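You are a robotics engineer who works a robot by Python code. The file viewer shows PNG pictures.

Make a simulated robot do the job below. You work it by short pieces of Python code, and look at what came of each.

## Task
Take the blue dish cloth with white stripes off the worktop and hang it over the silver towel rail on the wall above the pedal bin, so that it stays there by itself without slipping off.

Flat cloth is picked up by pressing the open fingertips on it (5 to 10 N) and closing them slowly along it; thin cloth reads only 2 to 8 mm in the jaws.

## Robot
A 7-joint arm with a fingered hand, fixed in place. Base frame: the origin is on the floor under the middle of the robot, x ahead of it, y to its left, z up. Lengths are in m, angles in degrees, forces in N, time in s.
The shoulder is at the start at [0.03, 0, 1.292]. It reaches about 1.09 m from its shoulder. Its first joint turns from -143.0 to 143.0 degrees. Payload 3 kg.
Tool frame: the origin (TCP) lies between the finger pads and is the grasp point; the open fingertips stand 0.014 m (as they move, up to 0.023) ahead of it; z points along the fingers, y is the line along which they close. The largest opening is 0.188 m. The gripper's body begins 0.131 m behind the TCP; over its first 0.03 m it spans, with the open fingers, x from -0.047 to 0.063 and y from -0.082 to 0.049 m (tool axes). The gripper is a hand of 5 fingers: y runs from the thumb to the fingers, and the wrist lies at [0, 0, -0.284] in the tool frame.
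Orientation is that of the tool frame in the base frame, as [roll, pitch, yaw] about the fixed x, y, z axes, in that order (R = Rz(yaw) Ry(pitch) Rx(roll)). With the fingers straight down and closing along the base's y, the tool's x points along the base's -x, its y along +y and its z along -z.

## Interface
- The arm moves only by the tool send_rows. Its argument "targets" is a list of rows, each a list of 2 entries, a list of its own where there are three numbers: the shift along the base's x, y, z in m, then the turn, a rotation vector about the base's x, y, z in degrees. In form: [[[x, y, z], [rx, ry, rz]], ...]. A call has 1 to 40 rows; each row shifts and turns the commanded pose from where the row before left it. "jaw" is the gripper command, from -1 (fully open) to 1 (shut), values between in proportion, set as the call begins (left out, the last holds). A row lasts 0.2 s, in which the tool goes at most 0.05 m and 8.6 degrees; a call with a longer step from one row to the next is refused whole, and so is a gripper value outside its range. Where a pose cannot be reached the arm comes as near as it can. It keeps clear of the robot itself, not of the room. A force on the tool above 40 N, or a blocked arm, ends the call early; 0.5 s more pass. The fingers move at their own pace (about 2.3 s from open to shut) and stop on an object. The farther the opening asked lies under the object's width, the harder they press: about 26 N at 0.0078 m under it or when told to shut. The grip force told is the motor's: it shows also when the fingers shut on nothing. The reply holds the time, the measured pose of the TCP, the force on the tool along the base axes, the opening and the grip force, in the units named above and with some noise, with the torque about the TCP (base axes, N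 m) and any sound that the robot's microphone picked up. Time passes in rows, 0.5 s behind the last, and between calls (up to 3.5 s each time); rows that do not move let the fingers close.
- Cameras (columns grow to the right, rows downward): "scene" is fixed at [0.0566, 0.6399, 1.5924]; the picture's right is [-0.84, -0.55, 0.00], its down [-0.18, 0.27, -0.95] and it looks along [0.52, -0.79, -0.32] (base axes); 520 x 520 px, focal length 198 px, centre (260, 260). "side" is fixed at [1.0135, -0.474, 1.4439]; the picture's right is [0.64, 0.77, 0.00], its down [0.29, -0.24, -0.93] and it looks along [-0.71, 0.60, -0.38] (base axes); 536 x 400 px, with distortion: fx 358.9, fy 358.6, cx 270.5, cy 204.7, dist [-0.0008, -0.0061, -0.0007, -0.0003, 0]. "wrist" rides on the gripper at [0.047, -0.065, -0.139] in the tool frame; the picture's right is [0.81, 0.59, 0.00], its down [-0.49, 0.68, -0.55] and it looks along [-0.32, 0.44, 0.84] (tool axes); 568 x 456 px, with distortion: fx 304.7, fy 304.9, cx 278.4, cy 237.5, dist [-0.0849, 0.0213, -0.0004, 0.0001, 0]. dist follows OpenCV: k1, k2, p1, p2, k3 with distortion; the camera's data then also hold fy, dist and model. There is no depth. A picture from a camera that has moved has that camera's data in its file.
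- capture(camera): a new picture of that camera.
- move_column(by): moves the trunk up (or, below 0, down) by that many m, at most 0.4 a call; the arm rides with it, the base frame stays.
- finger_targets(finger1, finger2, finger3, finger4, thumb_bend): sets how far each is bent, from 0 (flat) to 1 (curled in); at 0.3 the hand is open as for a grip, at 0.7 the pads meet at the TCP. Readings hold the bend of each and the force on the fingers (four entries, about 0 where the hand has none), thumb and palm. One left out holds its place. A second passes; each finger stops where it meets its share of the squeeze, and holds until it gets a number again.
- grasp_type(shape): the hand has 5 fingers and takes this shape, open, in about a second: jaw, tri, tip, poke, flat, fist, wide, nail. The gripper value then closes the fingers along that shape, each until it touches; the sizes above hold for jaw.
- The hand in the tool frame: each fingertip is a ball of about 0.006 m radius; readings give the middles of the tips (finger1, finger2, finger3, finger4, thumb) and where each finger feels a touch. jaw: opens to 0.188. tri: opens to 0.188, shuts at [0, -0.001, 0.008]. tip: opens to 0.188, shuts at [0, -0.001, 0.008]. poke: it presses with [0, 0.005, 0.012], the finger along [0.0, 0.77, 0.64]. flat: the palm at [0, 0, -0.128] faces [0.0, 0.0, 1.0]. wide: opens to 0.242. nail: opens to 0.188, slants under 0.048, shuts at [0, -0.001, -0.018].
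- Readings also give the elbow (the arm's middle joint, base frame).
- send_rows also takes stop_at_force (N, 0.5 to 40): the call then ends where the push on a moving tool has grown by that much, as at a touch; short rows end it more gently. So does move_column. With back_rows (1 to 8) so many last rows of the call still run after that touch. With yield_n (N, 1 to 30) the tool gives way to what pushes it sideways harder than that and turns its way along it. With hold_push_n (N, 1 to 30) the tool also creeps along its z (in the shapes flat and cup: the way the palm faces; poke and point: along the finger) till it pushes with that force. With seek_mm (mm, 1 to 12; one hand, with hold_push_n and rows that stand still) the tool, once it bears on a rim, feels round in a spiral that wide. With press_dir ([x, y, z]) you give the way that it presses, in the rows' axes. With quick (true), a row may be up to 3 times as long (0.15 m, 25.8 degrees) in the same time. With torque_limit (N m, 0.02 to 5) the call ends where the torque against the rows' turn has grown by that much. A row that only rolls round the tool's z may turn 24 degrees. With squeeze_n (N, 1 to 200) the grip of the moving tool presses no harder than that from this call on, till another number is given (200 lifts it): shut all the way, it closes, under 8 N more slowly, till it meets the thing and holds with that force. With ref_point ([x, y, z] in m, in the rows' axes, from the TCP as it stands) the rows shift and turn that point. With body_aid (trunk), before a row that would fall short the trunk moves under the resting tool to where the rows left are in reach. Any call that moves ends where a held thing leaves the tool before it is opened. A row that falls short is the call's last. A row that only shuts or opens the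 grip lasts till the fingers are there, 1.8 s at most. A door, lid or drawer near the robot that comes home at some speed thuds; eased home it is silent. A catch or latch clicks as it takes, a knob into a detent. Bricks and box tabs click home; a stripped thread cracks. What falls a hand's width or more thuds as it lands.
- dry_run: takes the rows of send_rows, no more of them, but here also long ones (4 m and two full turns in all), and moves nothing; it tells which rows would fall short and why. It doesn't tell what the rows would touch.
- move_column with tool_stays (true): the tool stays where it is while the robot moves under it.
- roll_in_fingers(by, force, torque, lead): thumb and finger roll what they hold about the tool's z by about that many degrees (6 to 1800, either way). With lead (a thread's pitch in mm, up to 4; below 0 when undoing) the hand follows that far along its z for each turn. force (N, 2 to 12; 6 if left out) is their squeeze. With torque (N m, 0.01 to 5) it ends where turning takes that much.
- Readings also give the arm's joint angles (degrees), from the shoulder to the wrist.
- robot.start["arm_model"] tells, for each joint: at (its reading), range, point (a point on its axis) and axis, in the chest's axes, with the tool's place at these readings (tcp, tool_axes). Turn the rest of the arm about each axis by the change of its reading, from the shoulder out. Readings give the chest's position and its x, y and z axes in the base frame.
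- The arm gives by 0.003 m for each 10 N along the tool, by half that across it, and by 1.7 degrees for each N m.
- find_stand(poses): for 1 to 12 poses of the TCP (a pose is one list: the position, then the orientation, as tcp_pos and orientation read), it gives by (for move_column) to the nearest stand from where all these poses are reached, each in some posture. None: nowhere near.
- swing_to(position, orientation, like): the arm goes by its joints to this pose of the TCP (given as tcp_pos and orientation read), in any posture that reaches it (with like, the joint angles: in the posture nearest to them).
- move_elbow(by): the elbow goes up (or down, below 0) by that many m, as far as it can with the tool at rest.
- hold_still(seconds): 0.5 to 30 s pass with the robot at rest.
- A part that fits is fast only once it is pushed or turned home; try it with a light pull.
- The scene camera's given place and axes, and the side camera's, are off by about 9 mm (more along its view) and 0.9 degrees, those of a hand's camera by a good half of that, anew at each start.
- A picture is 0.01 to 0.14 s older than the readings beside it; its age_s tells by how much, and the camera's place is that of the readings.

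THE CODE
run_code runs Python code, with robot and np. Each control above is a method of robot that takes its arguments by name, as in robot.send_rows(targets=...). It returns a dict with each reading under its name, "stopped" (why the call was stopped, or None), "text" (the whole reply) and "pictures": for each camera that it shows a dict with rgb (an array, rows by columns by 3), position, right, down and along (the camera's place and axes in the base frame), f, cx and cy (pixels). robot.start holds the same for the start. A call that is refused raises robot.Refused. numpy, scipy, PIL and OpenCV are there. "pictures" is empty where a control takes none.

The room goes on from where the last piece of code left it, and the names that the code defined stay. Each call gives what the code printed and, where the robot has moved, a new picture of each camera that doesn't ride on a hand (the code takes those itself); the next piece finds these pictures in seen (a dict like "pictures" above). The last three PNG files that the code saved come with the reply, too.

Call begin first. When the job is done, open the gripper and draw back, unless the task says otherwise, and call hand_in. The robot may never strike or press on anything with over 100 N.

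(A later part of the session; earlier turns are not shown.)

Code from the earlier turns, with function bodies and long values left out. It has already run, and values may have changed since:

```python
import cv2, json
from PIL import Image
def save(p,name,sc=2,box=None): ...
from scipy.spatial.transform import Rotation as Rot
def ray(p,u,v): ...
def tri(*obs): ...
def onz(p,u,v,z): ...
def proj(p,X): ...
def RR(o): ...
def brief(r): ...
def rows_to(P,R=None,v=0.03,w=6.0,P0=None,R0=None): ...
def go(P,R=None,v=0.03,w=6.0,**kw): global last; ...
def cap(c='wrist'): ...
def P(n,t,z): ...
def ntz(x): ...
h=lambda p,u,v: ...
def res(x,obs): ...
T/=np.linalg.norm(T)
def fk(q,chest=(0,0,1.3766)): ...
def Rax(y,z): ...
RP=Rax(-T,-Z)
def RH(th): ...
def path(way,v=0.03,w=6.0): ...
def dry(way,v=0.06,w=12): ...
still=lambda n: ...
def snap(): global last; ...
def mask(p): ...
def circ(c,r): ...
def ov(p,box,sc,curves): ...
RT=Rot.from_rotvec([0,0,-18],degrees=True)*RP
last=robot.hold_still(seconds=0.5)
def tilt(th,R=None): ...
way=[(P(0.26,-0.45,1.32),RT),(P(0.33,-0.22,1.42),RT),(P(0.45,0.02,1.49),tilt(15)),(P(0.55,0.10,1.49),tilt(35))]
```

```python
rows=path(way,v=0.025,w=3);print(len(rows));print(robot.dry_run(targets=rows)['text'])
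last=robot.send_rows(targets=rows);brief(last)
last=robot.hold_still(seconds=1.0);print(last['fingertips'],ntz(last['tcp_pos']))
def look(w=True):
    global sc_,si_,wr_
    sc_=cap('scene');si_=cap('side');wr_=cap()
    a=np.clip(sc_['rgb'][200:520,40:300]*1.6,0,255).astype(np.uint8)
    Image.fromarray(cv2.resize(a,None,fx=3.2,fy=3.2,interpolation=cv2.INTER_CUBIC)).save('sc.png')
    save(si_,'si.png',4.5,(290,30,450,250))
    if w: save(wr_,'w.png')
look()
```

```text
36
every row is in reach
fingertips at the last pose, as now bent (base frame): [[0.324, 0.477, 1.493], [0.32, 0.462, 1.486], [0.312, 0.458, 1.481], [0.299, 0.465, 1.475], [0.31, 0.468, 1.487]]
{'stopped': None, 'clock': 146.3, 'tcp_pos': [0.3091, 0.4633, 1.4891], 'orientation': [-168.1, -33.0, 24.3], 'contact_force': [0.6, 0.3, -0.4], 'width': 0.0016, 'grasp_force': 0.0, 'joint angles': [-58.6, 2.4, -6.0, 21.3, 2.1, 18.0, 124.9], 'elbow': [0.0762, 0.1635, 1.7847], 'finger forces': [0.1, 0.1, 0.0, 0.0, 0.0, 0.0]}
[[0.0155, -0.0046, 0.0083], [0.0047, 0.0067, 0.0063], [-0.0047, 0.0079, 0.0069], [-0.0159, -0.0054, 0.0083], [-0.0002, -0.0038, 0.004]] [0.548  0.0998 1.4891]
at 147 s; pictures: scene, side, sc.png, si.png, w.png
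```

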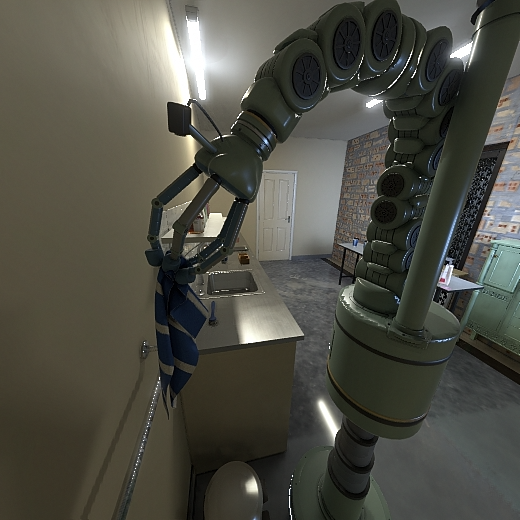

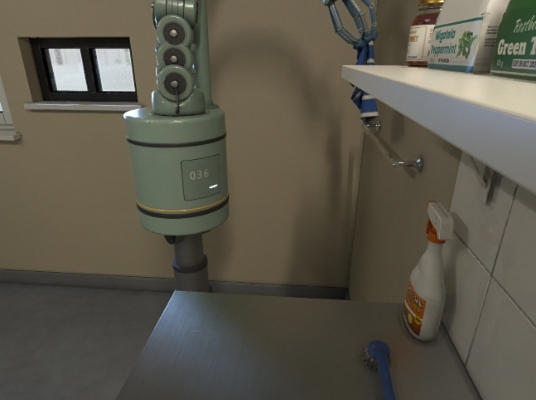

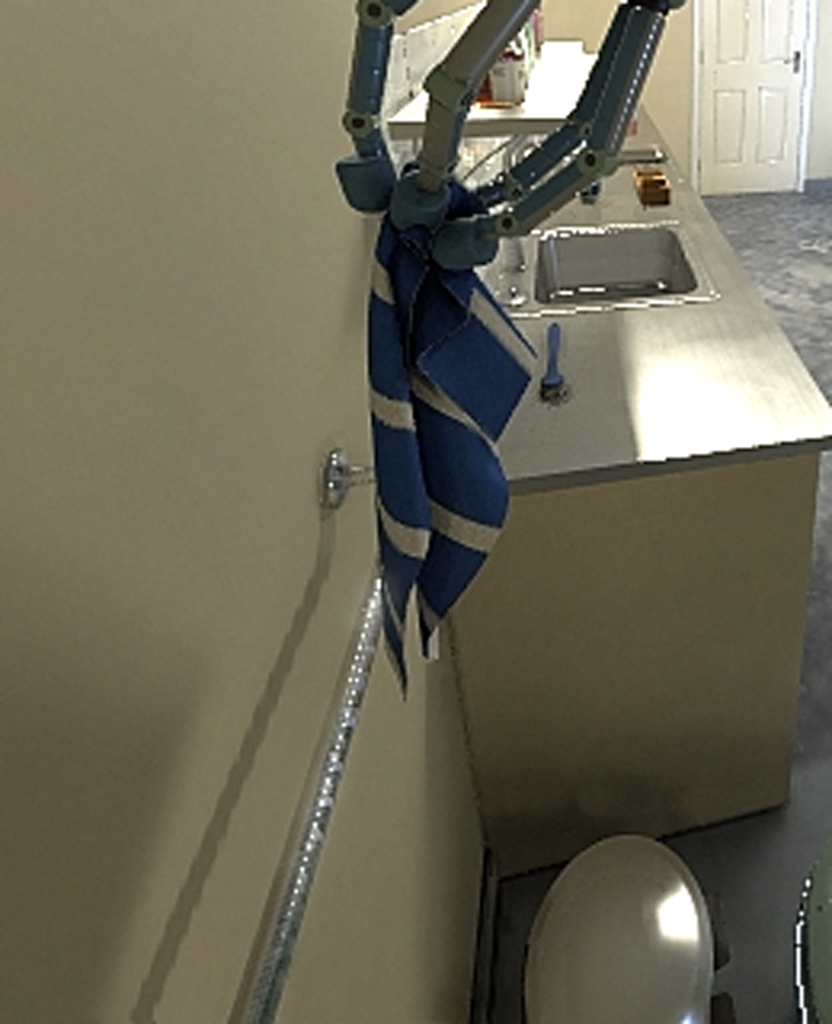

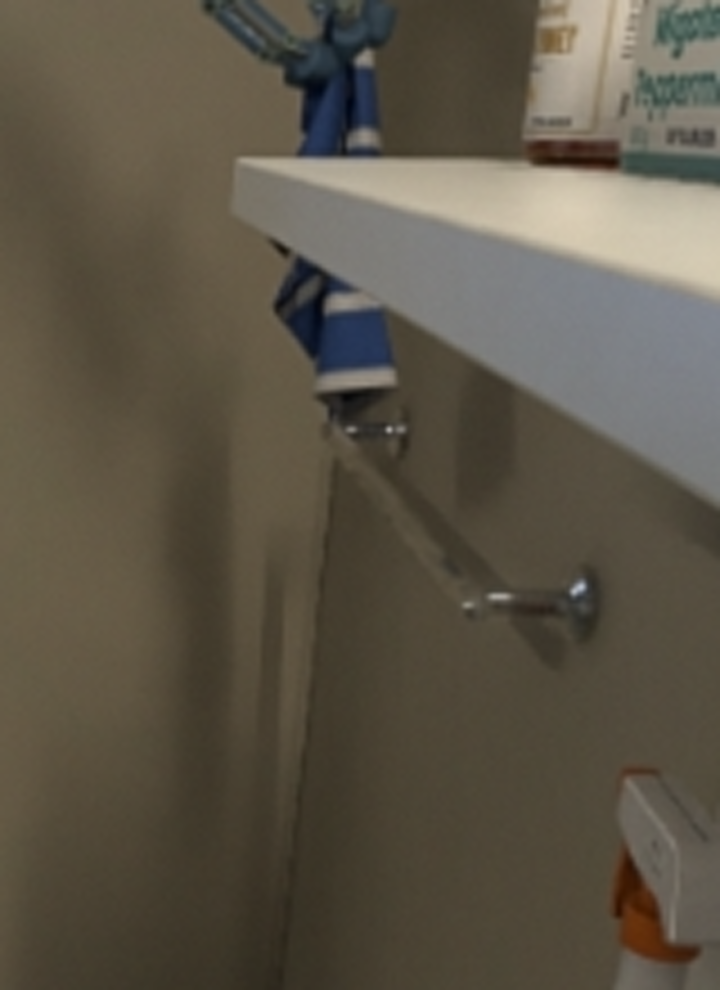

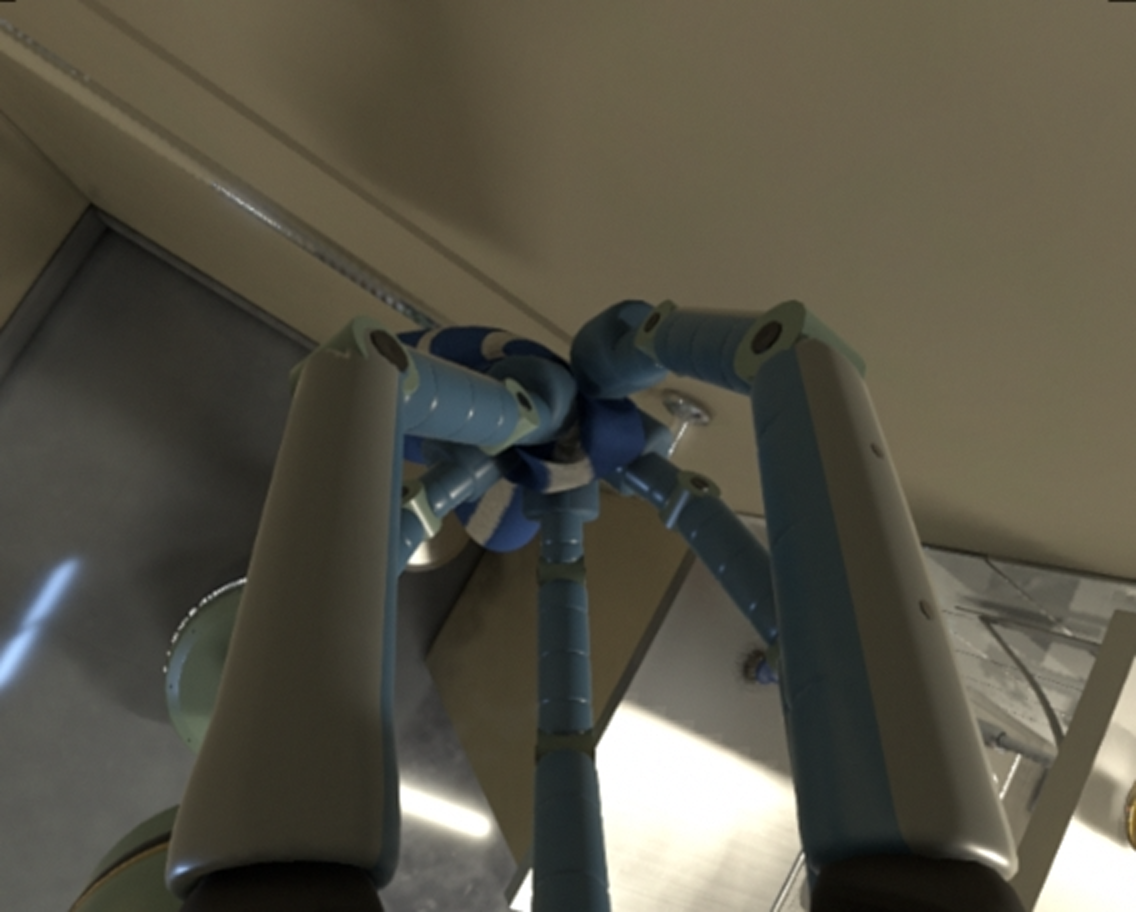

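```python
def ont(p,u,v,t):
    o,d=ray(p,u,v);return ntz(o+d*(t-o@T)/(d@T))
cs=lambda u,v:((u+.5)/3.2-.5+40,(v+.5)/3.2-.5+200)
print(proj(sc_,last['tcp_pos']),cs(425,205))
for q,t_ in[((425,205),.1),((337,170),.105),((404,700),.15),((426,657),.11),((508,495),.12),((372,400),.13)]:print(q,ont(sc_,*cs(*q),t_))
go(P(0.62,0.10,1.48),tilt(35),v=0.012)
go(P(0.658,0.10,1.475),tilt(35),v=0.005,stop_at_force=3)
last=robot.hold_still(seconds=1.0);print(last['mean force'],ntz(last['tcp_pos']))
look()
```

```text
[[185.7718 263.0943]] (172.46875, 263.71875)
(425, 205) [0.5671 0.1    1.4897]
(337, 170) [0.6    0.105  1.5107]
(404, 700) [0.6025 0.15   1.2367]
(426, 657) [0.6021 0.11   1.212 ]
(508, 495) [0.5435 0.12   1.3299]
(372, 400) [0.596  0.13   1.4065]
{'stopped': None, 'clock': 153.0, 'tcp_pos': [0.3611, 0.5146, 1.4801], 'orientation': [-167.8, -33.1, 24.3], 'contact_force': [0.5, 0.4, -0.4], 'width': 0.0016, 'grasp_force': 0.1, 'joint angles': [-54.9, 6.7, -5.3, 17.1, 1.2, 18.9, 123.5], 'elbow': [0.1258, 0.2108, 1.7637], 'finger forces': [0.1, 0.1, 0.0, 0.1, 0.0, 0.0]}
{'stopped': None, 'clock': 155.3, 'tcp_pos': [0.3841, 0.5436, 1.4769], 'orientation': [-167.7, -33.2, 24.2], 'contact_force': [-1.1, -0.5, -0.1], 'width': 0.0016, 'grasp_force': 0.0, 'joint angles': [-53.5, 9.3, -5.4, 14.2, 0.7, 20.2, 123.5], 'elbow': [0.1481, 0.2371, 1.7482], 'finger forces': [0.0, 0.0, 0.0, 0.1, 0.0, 0.0]}
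[0.2, -0.14, -0.28] [0.6575 0.1016 1.4765]
at 156 s; pictures: scene, side, sc.png, si.png, w.png
```

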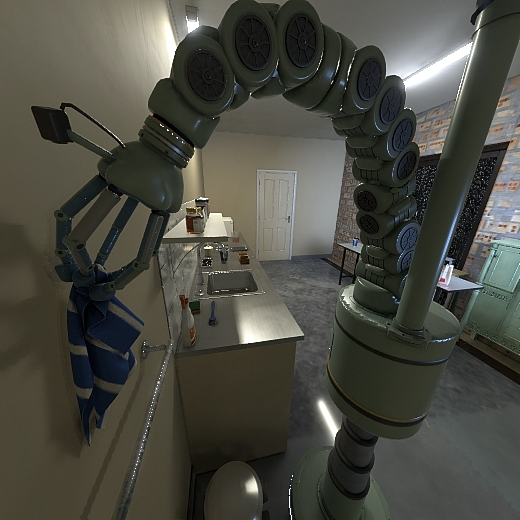

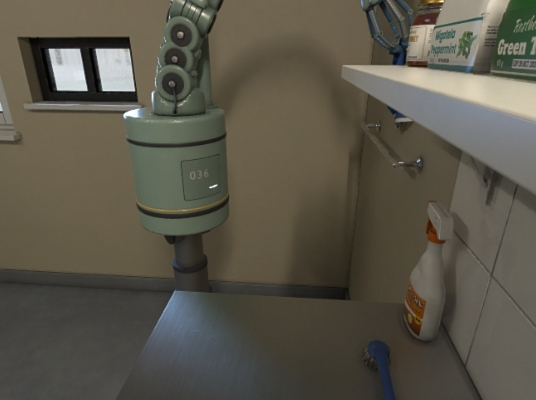

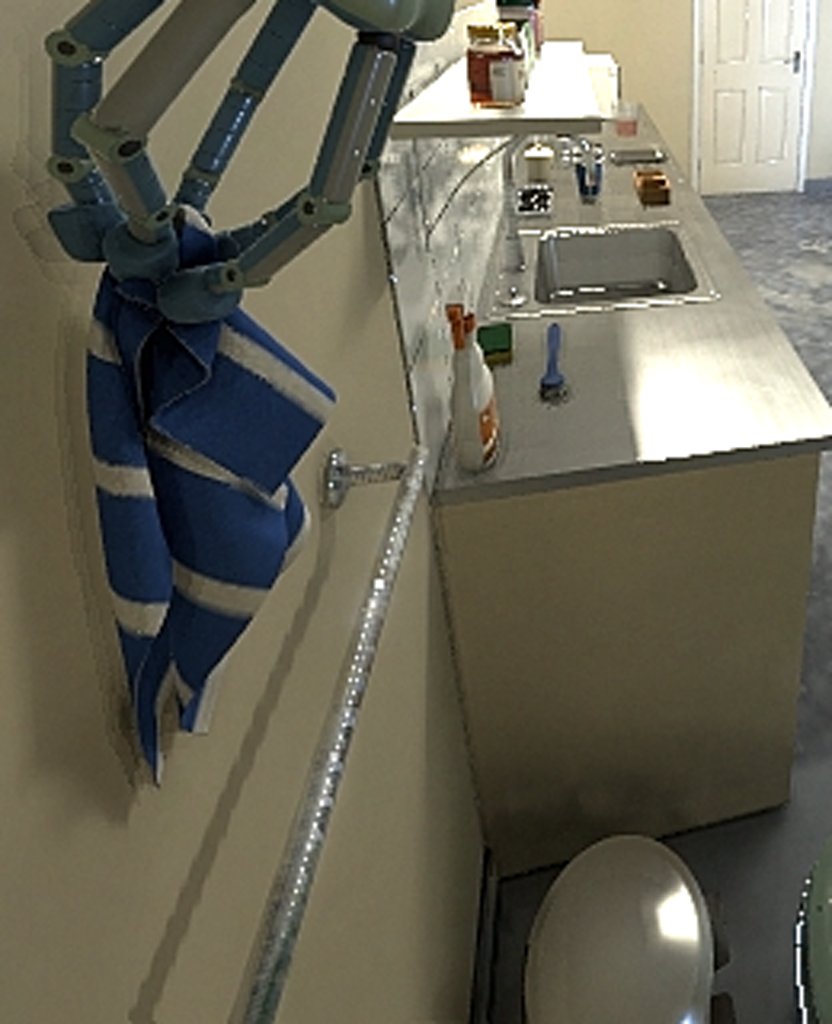

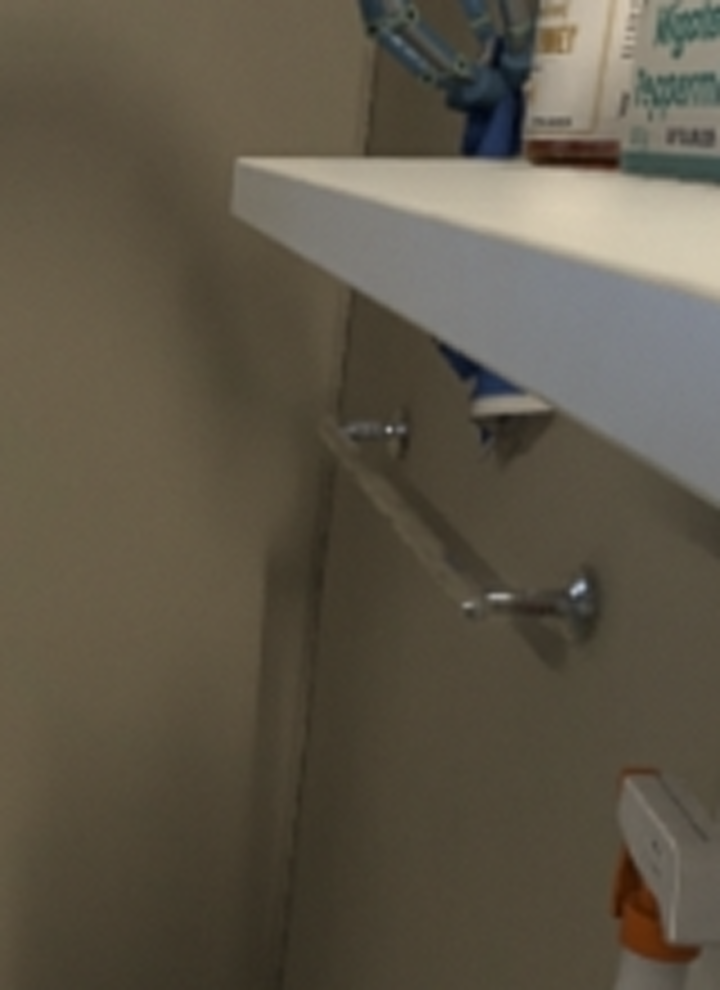

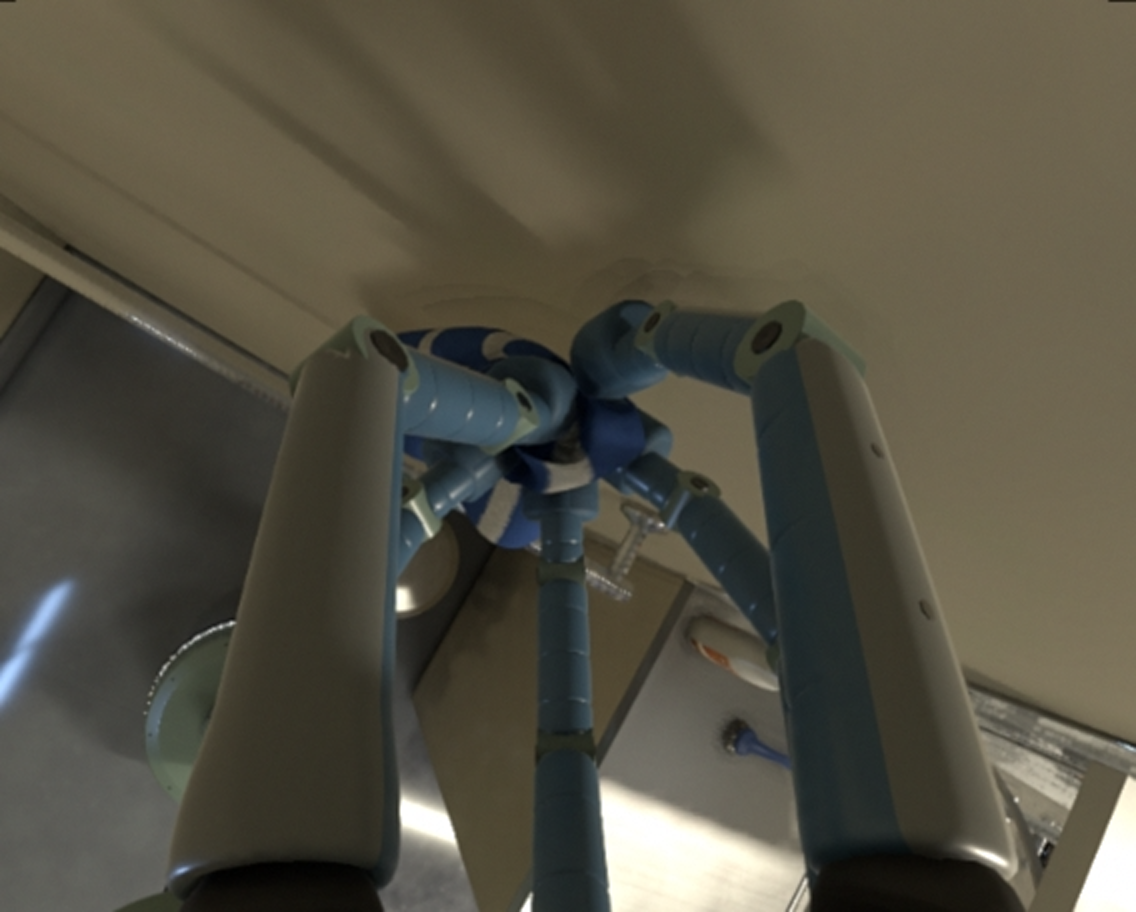

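```python
print(robot.dry_run(targets=rows_to(P(0.657,0.10,1.28),tilt(35)))['text'])
go(P(0.657,0.10,1.385),tilt(35),v=0.005,stop_at_force=3)
last=robot.hold_still(seconds=0.5);print(last['mean force'],ntz(last['tcp_pos']))
look()
```

```text
every row is in reach
fingertips at the last pose, as now bent (base frame): [[0.397, 0.555, 1.282], [0.394, 0.54, 1.276], [0.387, 0.537, 1.27], [0.373, 0.544, 1.265], [0.384, 0.547, 1.277]]
{'stopped': None, 'clock': 161.2, 'tcp_pos': [0.3846, 0.5397, 1.3853], 'orientation': [-167.7, -33.1, 24.1], 'contact_force': [0.2, 0.4, 0.5], 'width': 0.0016, 'grasp_force': 0.1, 'joint angles': [-55.4, 9.3, -5.3, 19.5, -0.8, 13.3, 125.9], 'elbow': [0.1489, 0.2498, 1.7183], 'finger forces': [0.1, 0.0, 0.0, 0.0, 0.1, 0.1]}
[0.07, 0.07, -0.04] [0.6556 0.0989 1.3855]
at 162 s; pictures: scene, side, sc.png, si.png, w.png
```

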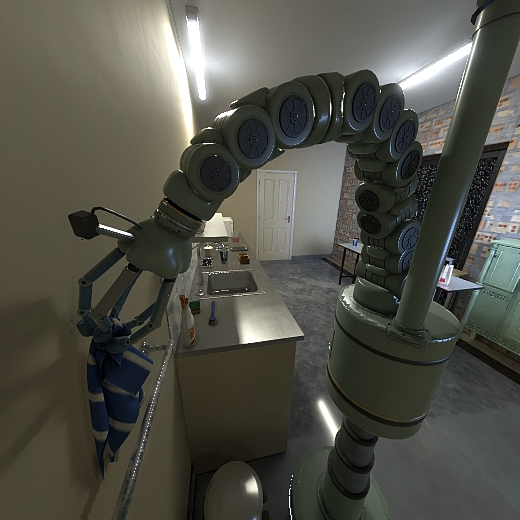

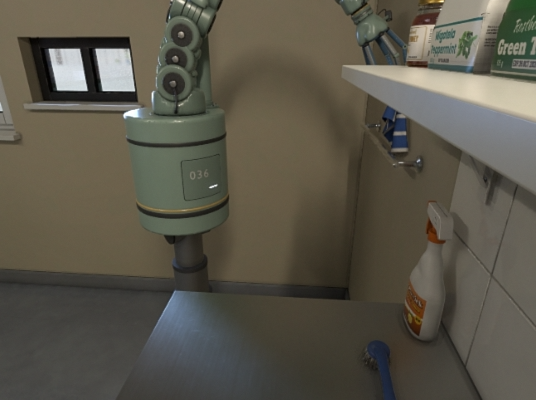

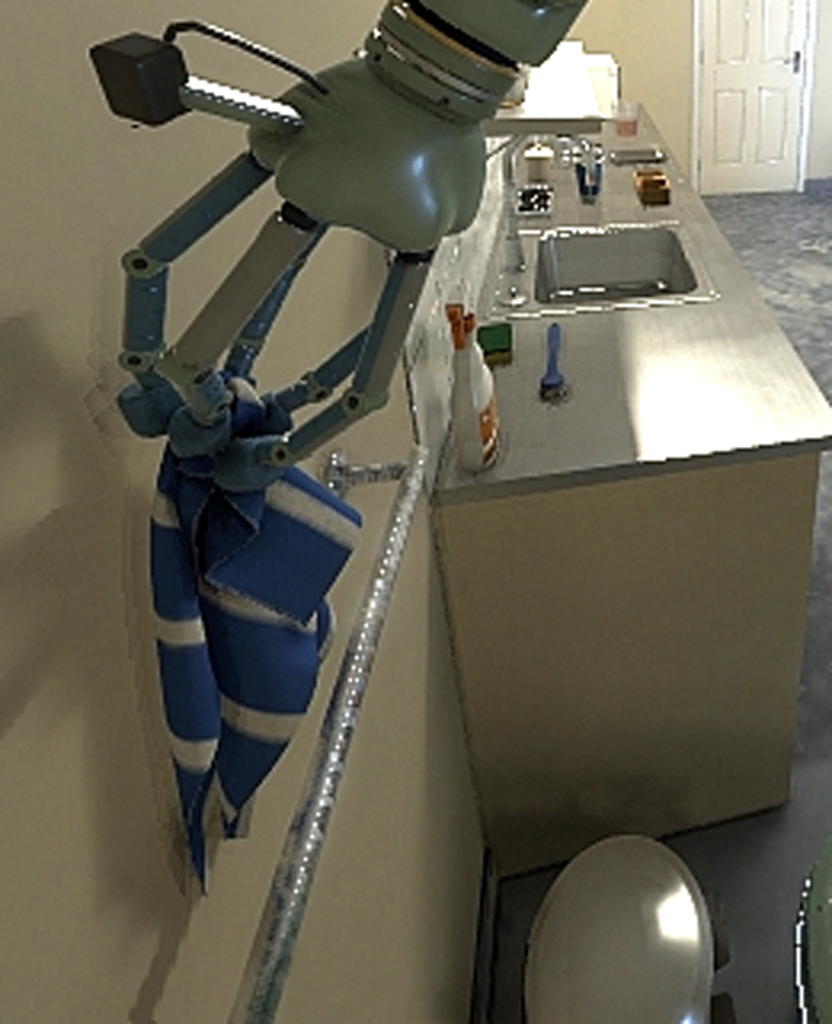

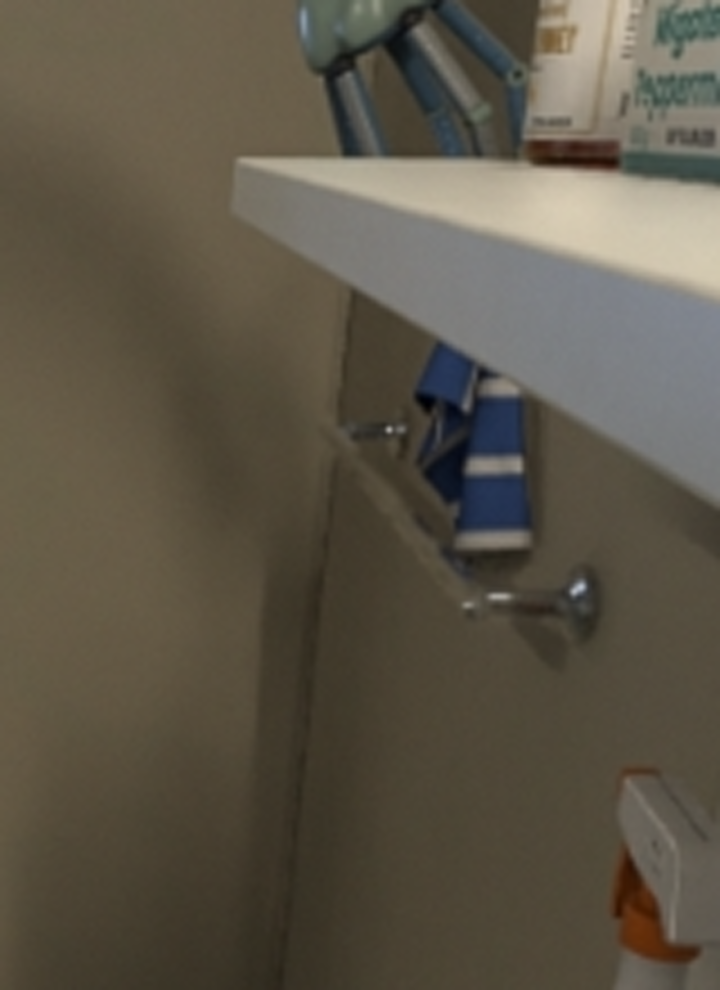

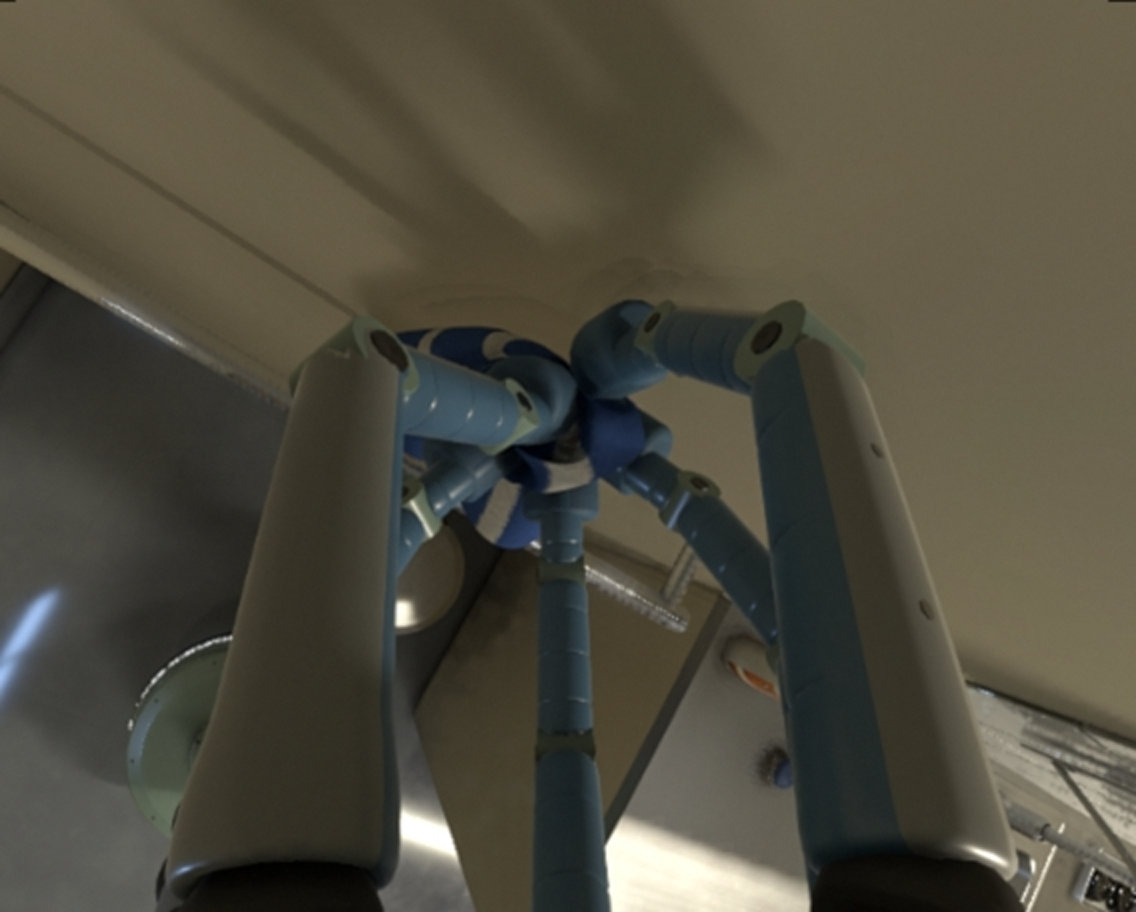

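```python
go(P(0.657,0.10,1.28),tilt(35),v=0.005,stop_at_force=3)
last=robot.hold_still(seconds=0.5);print(last['mean force'],ntz(last['tcp_pos']))
look()
```

```text
{'stopped': None, 'clock': 166.6, 'tcp_pos': [0.3857, 0.5435, 1.2798], 'orientation': [-167.7, -33.2, 24.1], 'contact_force': [0.4, 0.0, 0.4], 'width': 0.0016, 'grasp_force': 0.0, 'joint angles': [-54.4, 11.6, -7.8, 22.6, 1.9, 6.8, 127.9], 'elbow': [0.1604, 0.2798, 1.6649], 'finger forces': [0.0, 0.0, 0.1, 0.1, 0.0, 0.0]}
[0.22, 0.15, -0.34] [0.6586 0.1005 1.28  ]
at 167 s; pictures: scene, side, sc.png, si.png, w.png
```

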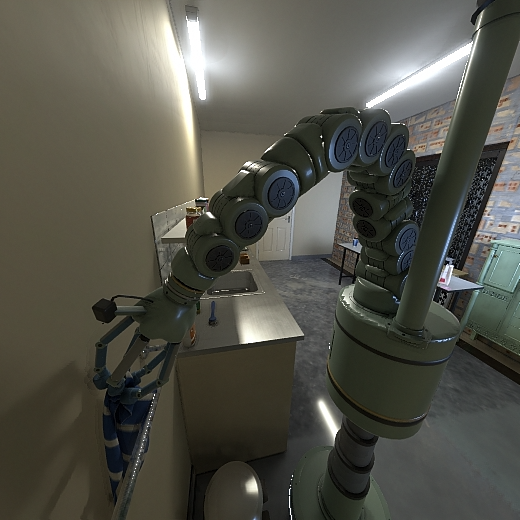

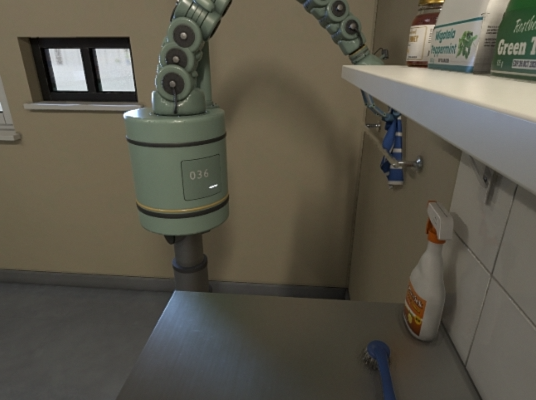

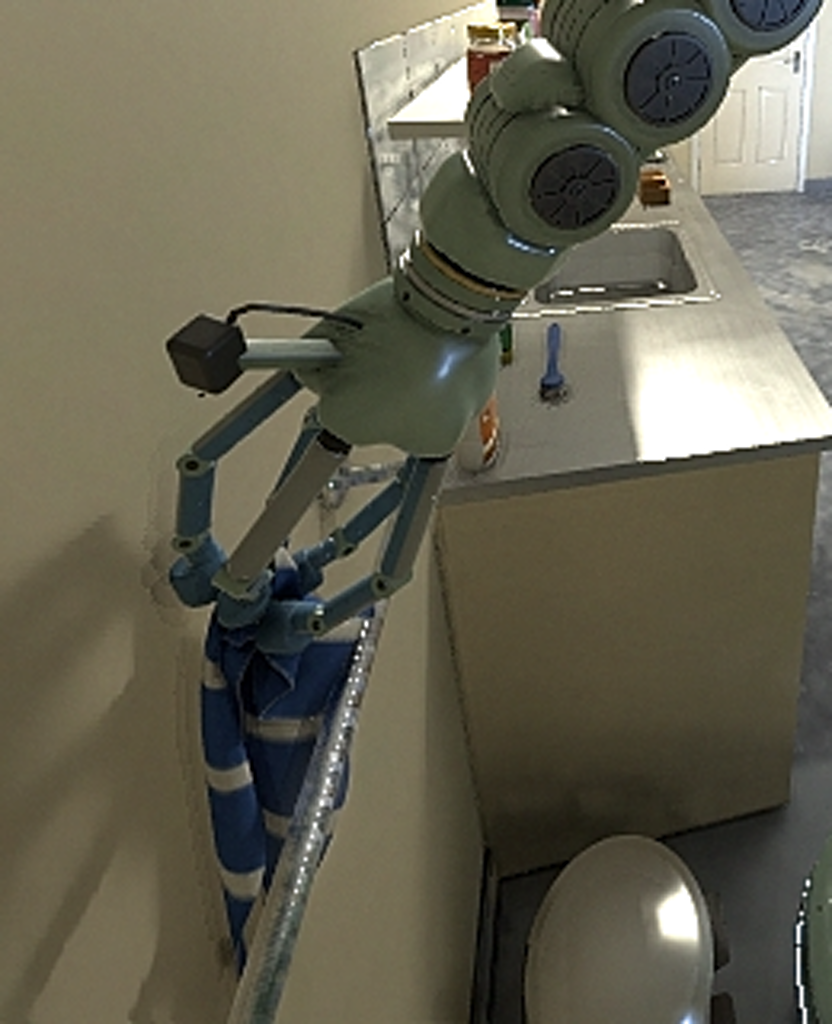

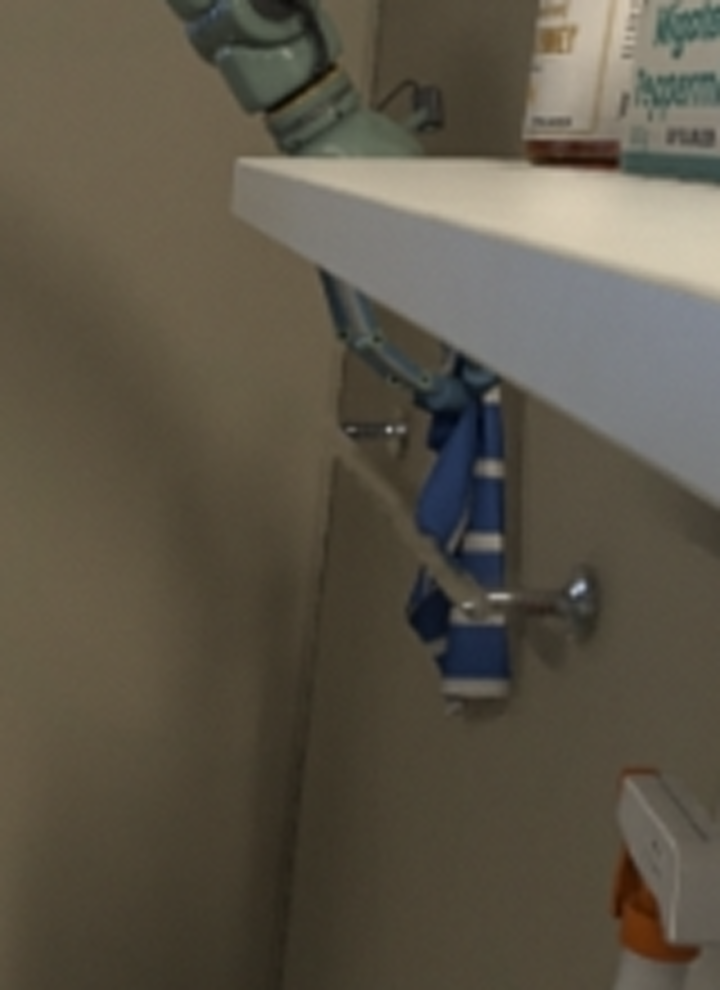

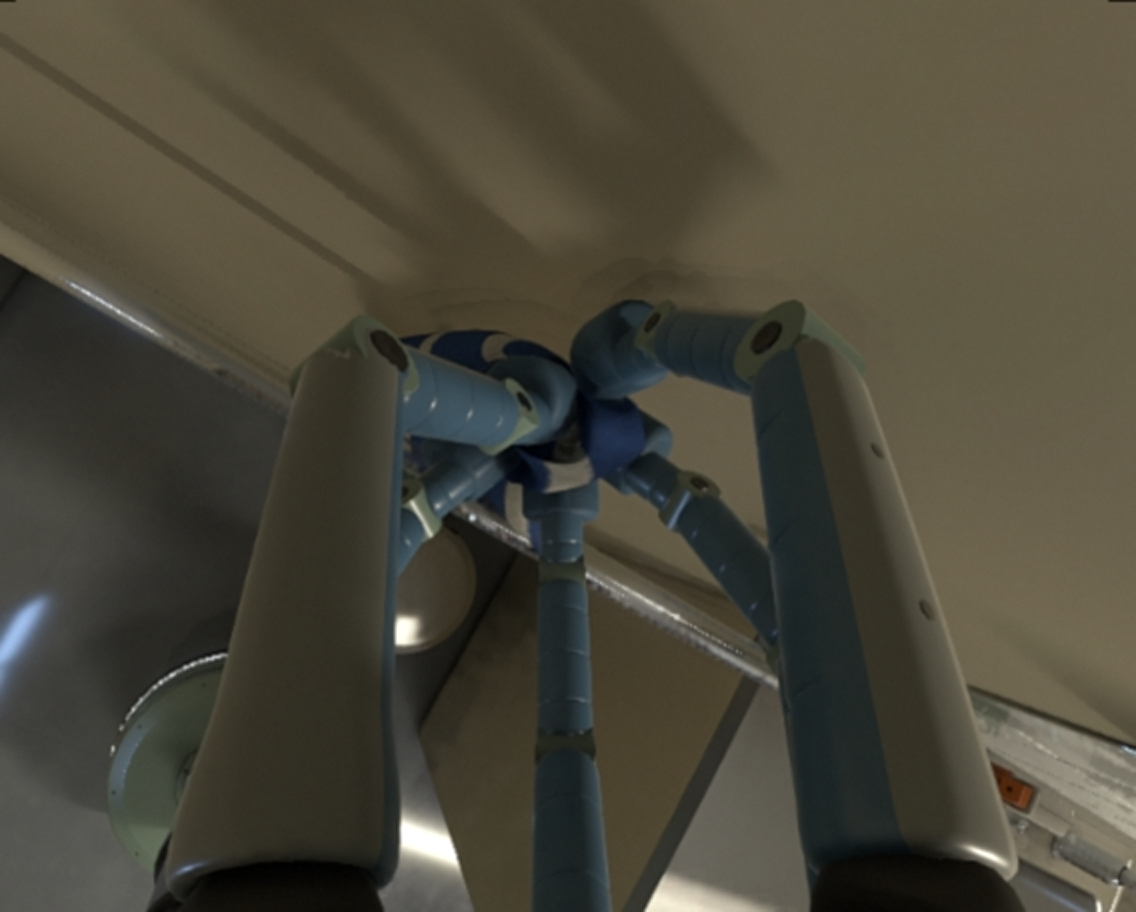

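```python
def pose(n,t,z,th): return list(map(float,P(n,t,z)))+list(map(float,tilt(th).as_euler('xyz',degrees=True)))
for ths in[(35,35,35,35,35),(35,42,50,55,55),(35,45,60,70,75)]:
    ps=[pose(n,.1,z,th) for (n,z),th in zip([(0.657,1.28),(0.58,1.265),(0.525,1.20),(0.535,1.14),(0.50,1.12)],ths)]
    try: print(ths,robot.find_stand(poses=ps)['text'])
    except robot.Refused as e: print(e)
```

```text
(35, 35, 35, 35, 35) by: 0.0
(35, 42, 50, 55, 55) by: None
(35, 45, 60, 70, 75) by: None
at 167 s; pictures: scene, side
```

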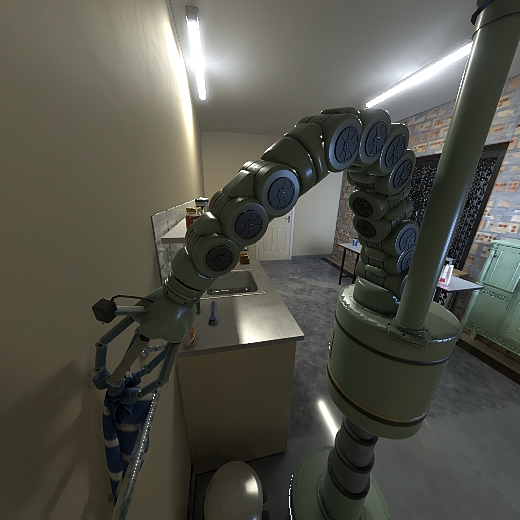

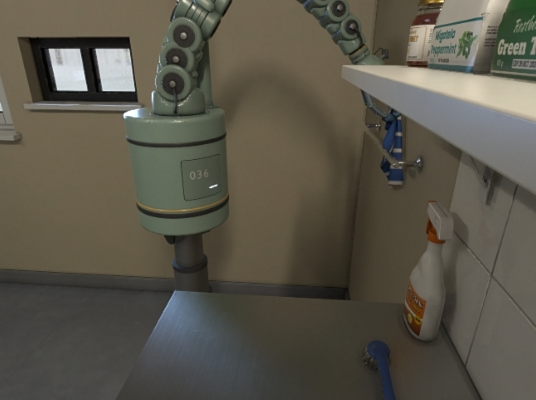

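```python
for t_,ths in[(0.1,(35,35,35,35)),(0.1,(33,28,25,25)),(0.1,(30,20,15,15)),(0.05,(35,35,35,35)),(0.05,(35,30,25,25))]:
    print(t_,ths);dry([(P(n,t_,z),tilt(th)) for (n,z),th in zip([(0.58,1.265),(0.525,1.20),(0.535,1.14),(0.47,1.13)],ths)],v=0.02)
```

```text
0.1 (35, 35, 35, 35)
18 would fall short: row 8, 9, 10, 16 (row 8: the arm would meet the robot's body; short by 0.017 m and 0.0 degrees; the last pose is in reach with the trunk moved by 0.05 m; with body_aid the robot looks for a place from which the rows are in reach)
fingertips at the last pose, as now bent (base frame): [[0.266, 0.42, 1.132], [0.263, 0.406, 1.126], [0.255, 0.402, 1.12], [0.241, 0.409, 1.115], [0.252, 0.412, 1.127]]
0.1 (33, 28, 25, 25)
18 every row is in reach
fingertips at the last pose, as now bent (base frame): [[0.266, 0.421, 1.129], [0.262, 0.405, 1.125], [0.254, 0.401, 1.121], [0.24, 0.407, 1.116], [0.252, 0.412, 1.126]]
0.1 (30, 20, 15, 15)
18 every row is in reach
fingertips at the last pose, as now bent (base frame): [[0.266, 0.42, 1.126], [0.262, 0.405, 1.124], [0.253, 0.4, 1.122], [0.238, 0.406, 1.118], [0.252, 0.412, 1.126]]
0.05 (35, 35, 35, 35)
18 would fall short: row 17, 18 (row 17: joint 4 at its end (1 is at the shoulder); short by 0.01 m and 0.0 degrees; the last pose is in reach with the trunk moved by -0.15 m; with body_aid the robot looks for a place from which the rows are in reach)
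fingertips at the last pose, as now bent (base frame): [[0.302, 0.386, 1.132], [0.299, 0.371, 1.126], [0.291, 0.368, 1.12], [0.277, 0.375, 1.115], [0.288, 0.378, 1.127]]
0.05 (35, 30, 25, 25)
18 every row is in reach
fingertips at the last pose, as now bent (base frame): [[0.302, 0.386, 1.129], [0.298, 0.371, 1.125], [0.29, 0.367, 1.121], [0.276, 0.373, 1.116], [0.288, 0.377, 1.126]]
at 167 s; pictures: scene, side
```

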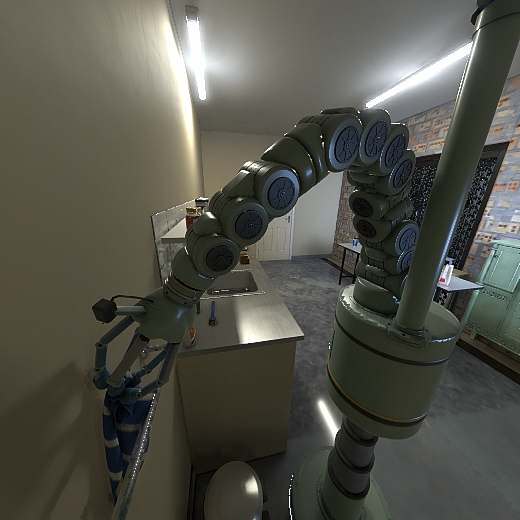

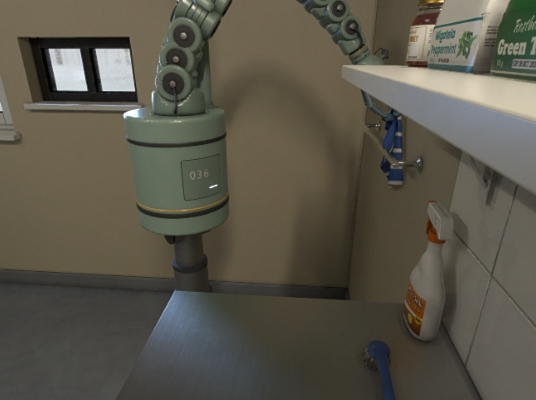

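```python
way=[(P(0.655,0.06,1.28),tilt(35)),(P(0.60,0.06,1.265),tilt(35)),(P(0.56,0.06,1.24),tilt(35)),(P(0.535,0.06,1.21),tilt(35))]
rows=path(way,v=0.007);print(len(rows),robot.dry_run(targets=rows)['text'])
last=robot.send_rows(targets=rows,stop_at_force=4);brief(last)
last=robot.hold_still(seconds=0.5);print(last['mean force'],ntz(last['tcp_pos']))
def look(w=True):
    global sc_,si_,wr_
    sc_=cap('scene');si_=cap('side');wr_=cap()
    a=np.clip(sc_['rgb'][320:520,80:260]*1.8,0,255).astype(np.uint8)
    Image.fromarray(cv2.resize(a,None,fx=5,fy=5,interpolation=cv2.INTER_CUBIC)).save('sc.png')
    save(si_,'si.png',7,(320,90,440,220))
    if w: save(wr_,'w.png')
look()
```

```text
28 every row is in reach
fingertips at the last pose, as now bent (base frame): [[0.34, 0.44, 1.212], [0.337, 0.425, 1.205], [0.329, 0.421, 1.2], [0.315, 0.428, 1.194], [0.327, 0.432, 1.206]]
{'stopped': None, 'clock': 174.8, 'tcp_pos': [0.3281, 0.4276, 1.2079], 'orientation': [-167.6, -32.9, 24.6], 'contact_force': [0.5, -0.3, -0.7], 'width': 0.0016, 'grasp_force': 0.1, 'joint angles': [-59.1, 8.0, -5.7, 33.5, 4.8, -4.0, 123.6], 'elbow': [0.1392, 0.2392, 1.653], 'finger forces': [0.1, 0.1, 0.1, 0.0, 0.1, 0.0]}
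[0.34, 0.15, 0.05] [0.5356 0.0616 1.2079]
at 176 s; pictures: scene, side, sc.png, si.png, w.png
```

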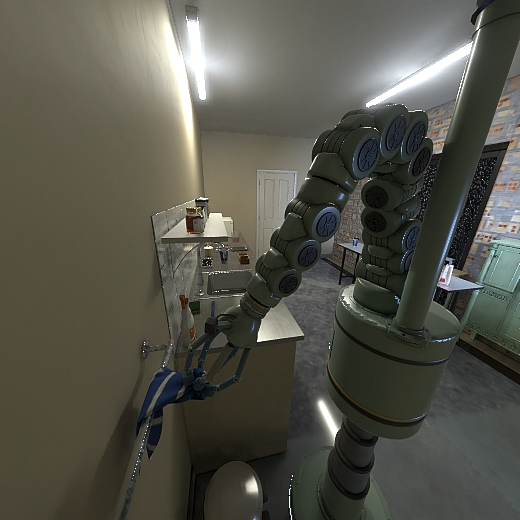

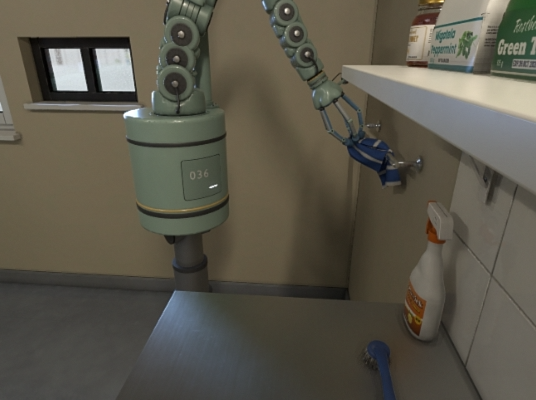

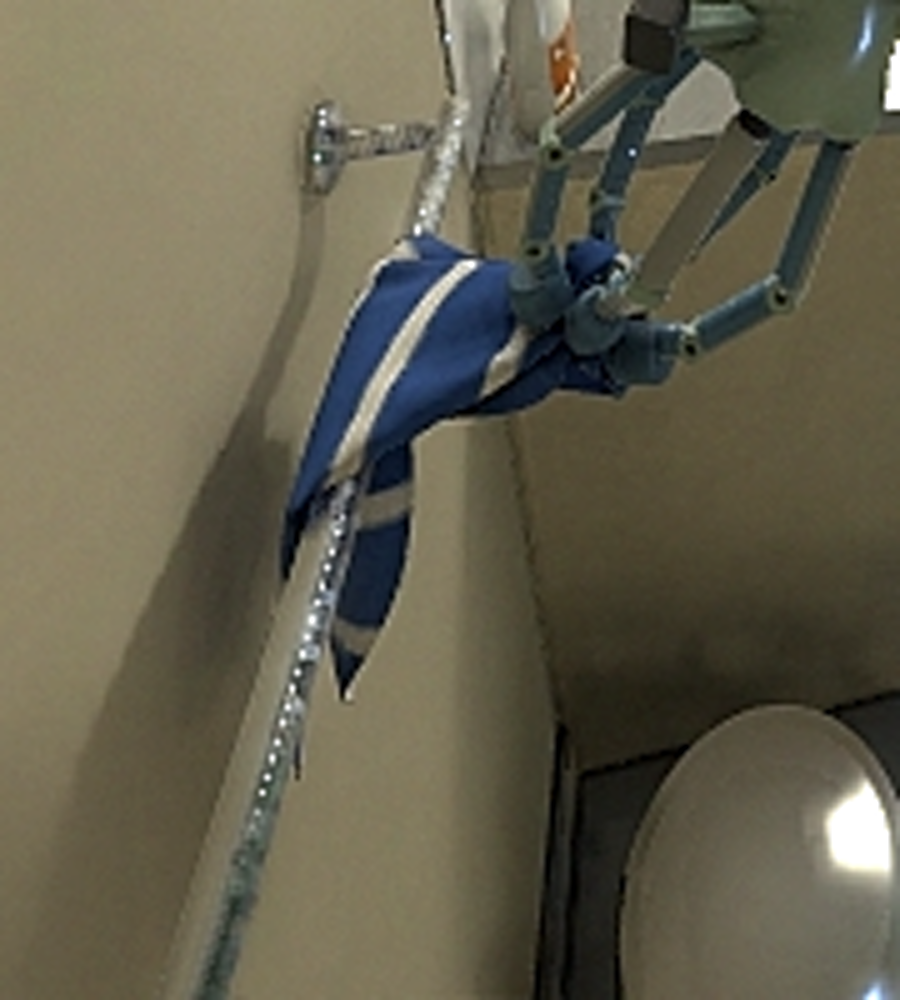

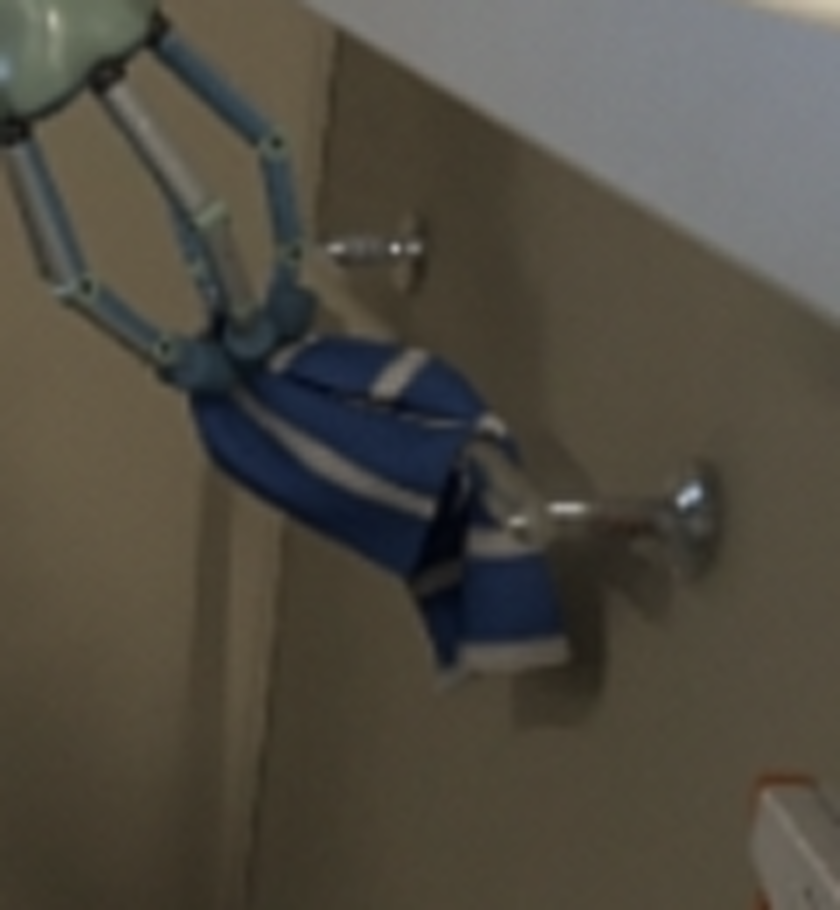

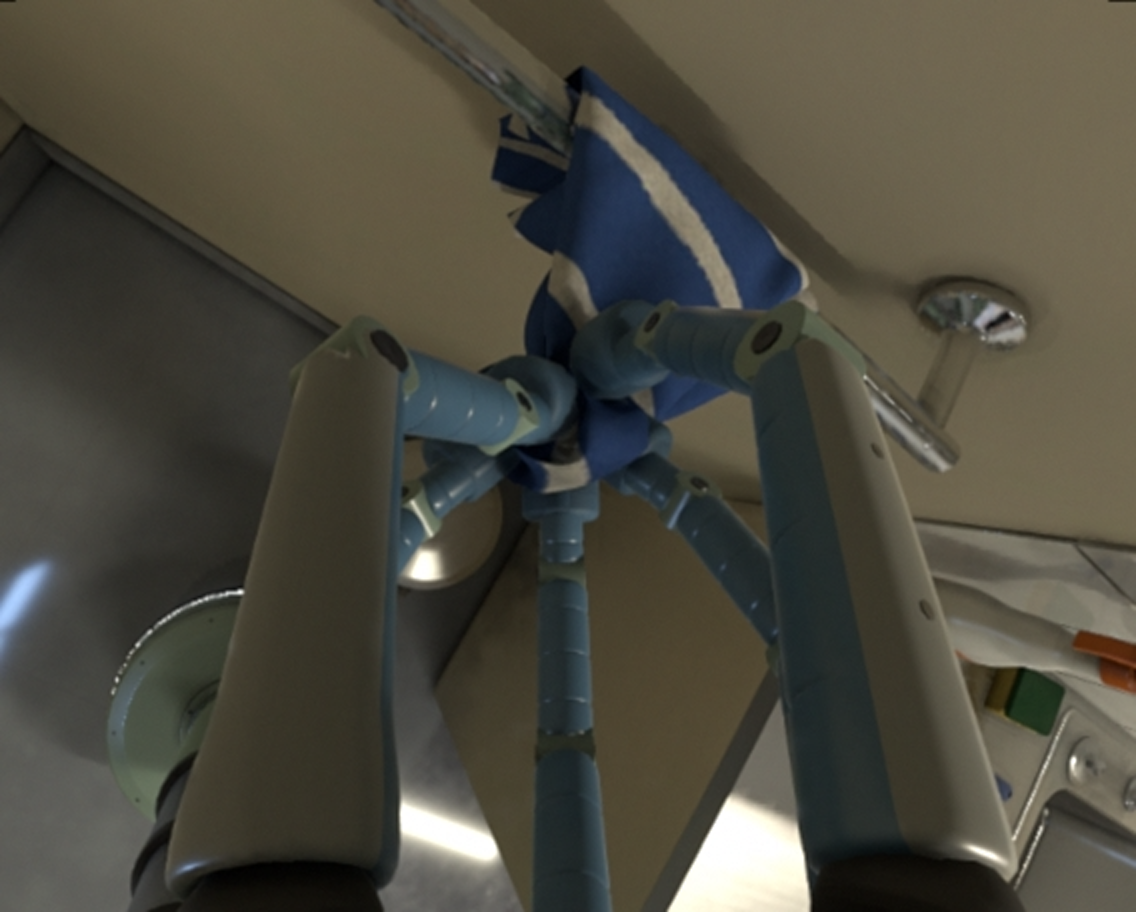

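```python
way=[(P(0.526,0.06,1.175),tilt(35)),(P(0.533,0.06,1.14),tilt(35)),(P(0.548,0.06,1.115),tilt(35))]
rows=path(way,v=0.006);print(len(rows),robot.dry_run(targets=rows)['text'])
last=robot.send_rows(targets=rows,stop_at_force=4);brief(last)
last=robot.hold_still(seconds=0.5);print(last['mean force'],ntz(last['tcp_pos']))
look()
```

```text
17 every row is in reach
fingertips at the last pose, as now bent (base frame): [[0.35, 0.448, 1.119], [0.347, 0.433, 1.112], [0.339, 0.429, 1.107], [0.325, 0.437, 1.101], [0.337, 0.44, 1.113]]
{'stopped': None, 'clock': 180.7, 'tcp_pos': [0.3366, 0.4353, 1.1168], 'orientation': [-167.8, -33.2, 24.3], 'contact_force': [0.5, -0.3, 0.9], 'width': 0.0016, 'grasp_force': 0.1, 'joint angles': [-58.1, 13.7, -8.9, 33.1, 5.0, -8.9, 130.7], 'elbow': [0.1529, 0.29, 1.5717], 'finger forces': [0.0, 0.1, 0.1, 0.0, 0.0, 0.0]}
[-0.01, 0.02, 0.34] [0.5454 0.0596 1.1167]
at 181 s; pictures: scene, side, sc.png, si.png, w.png
```

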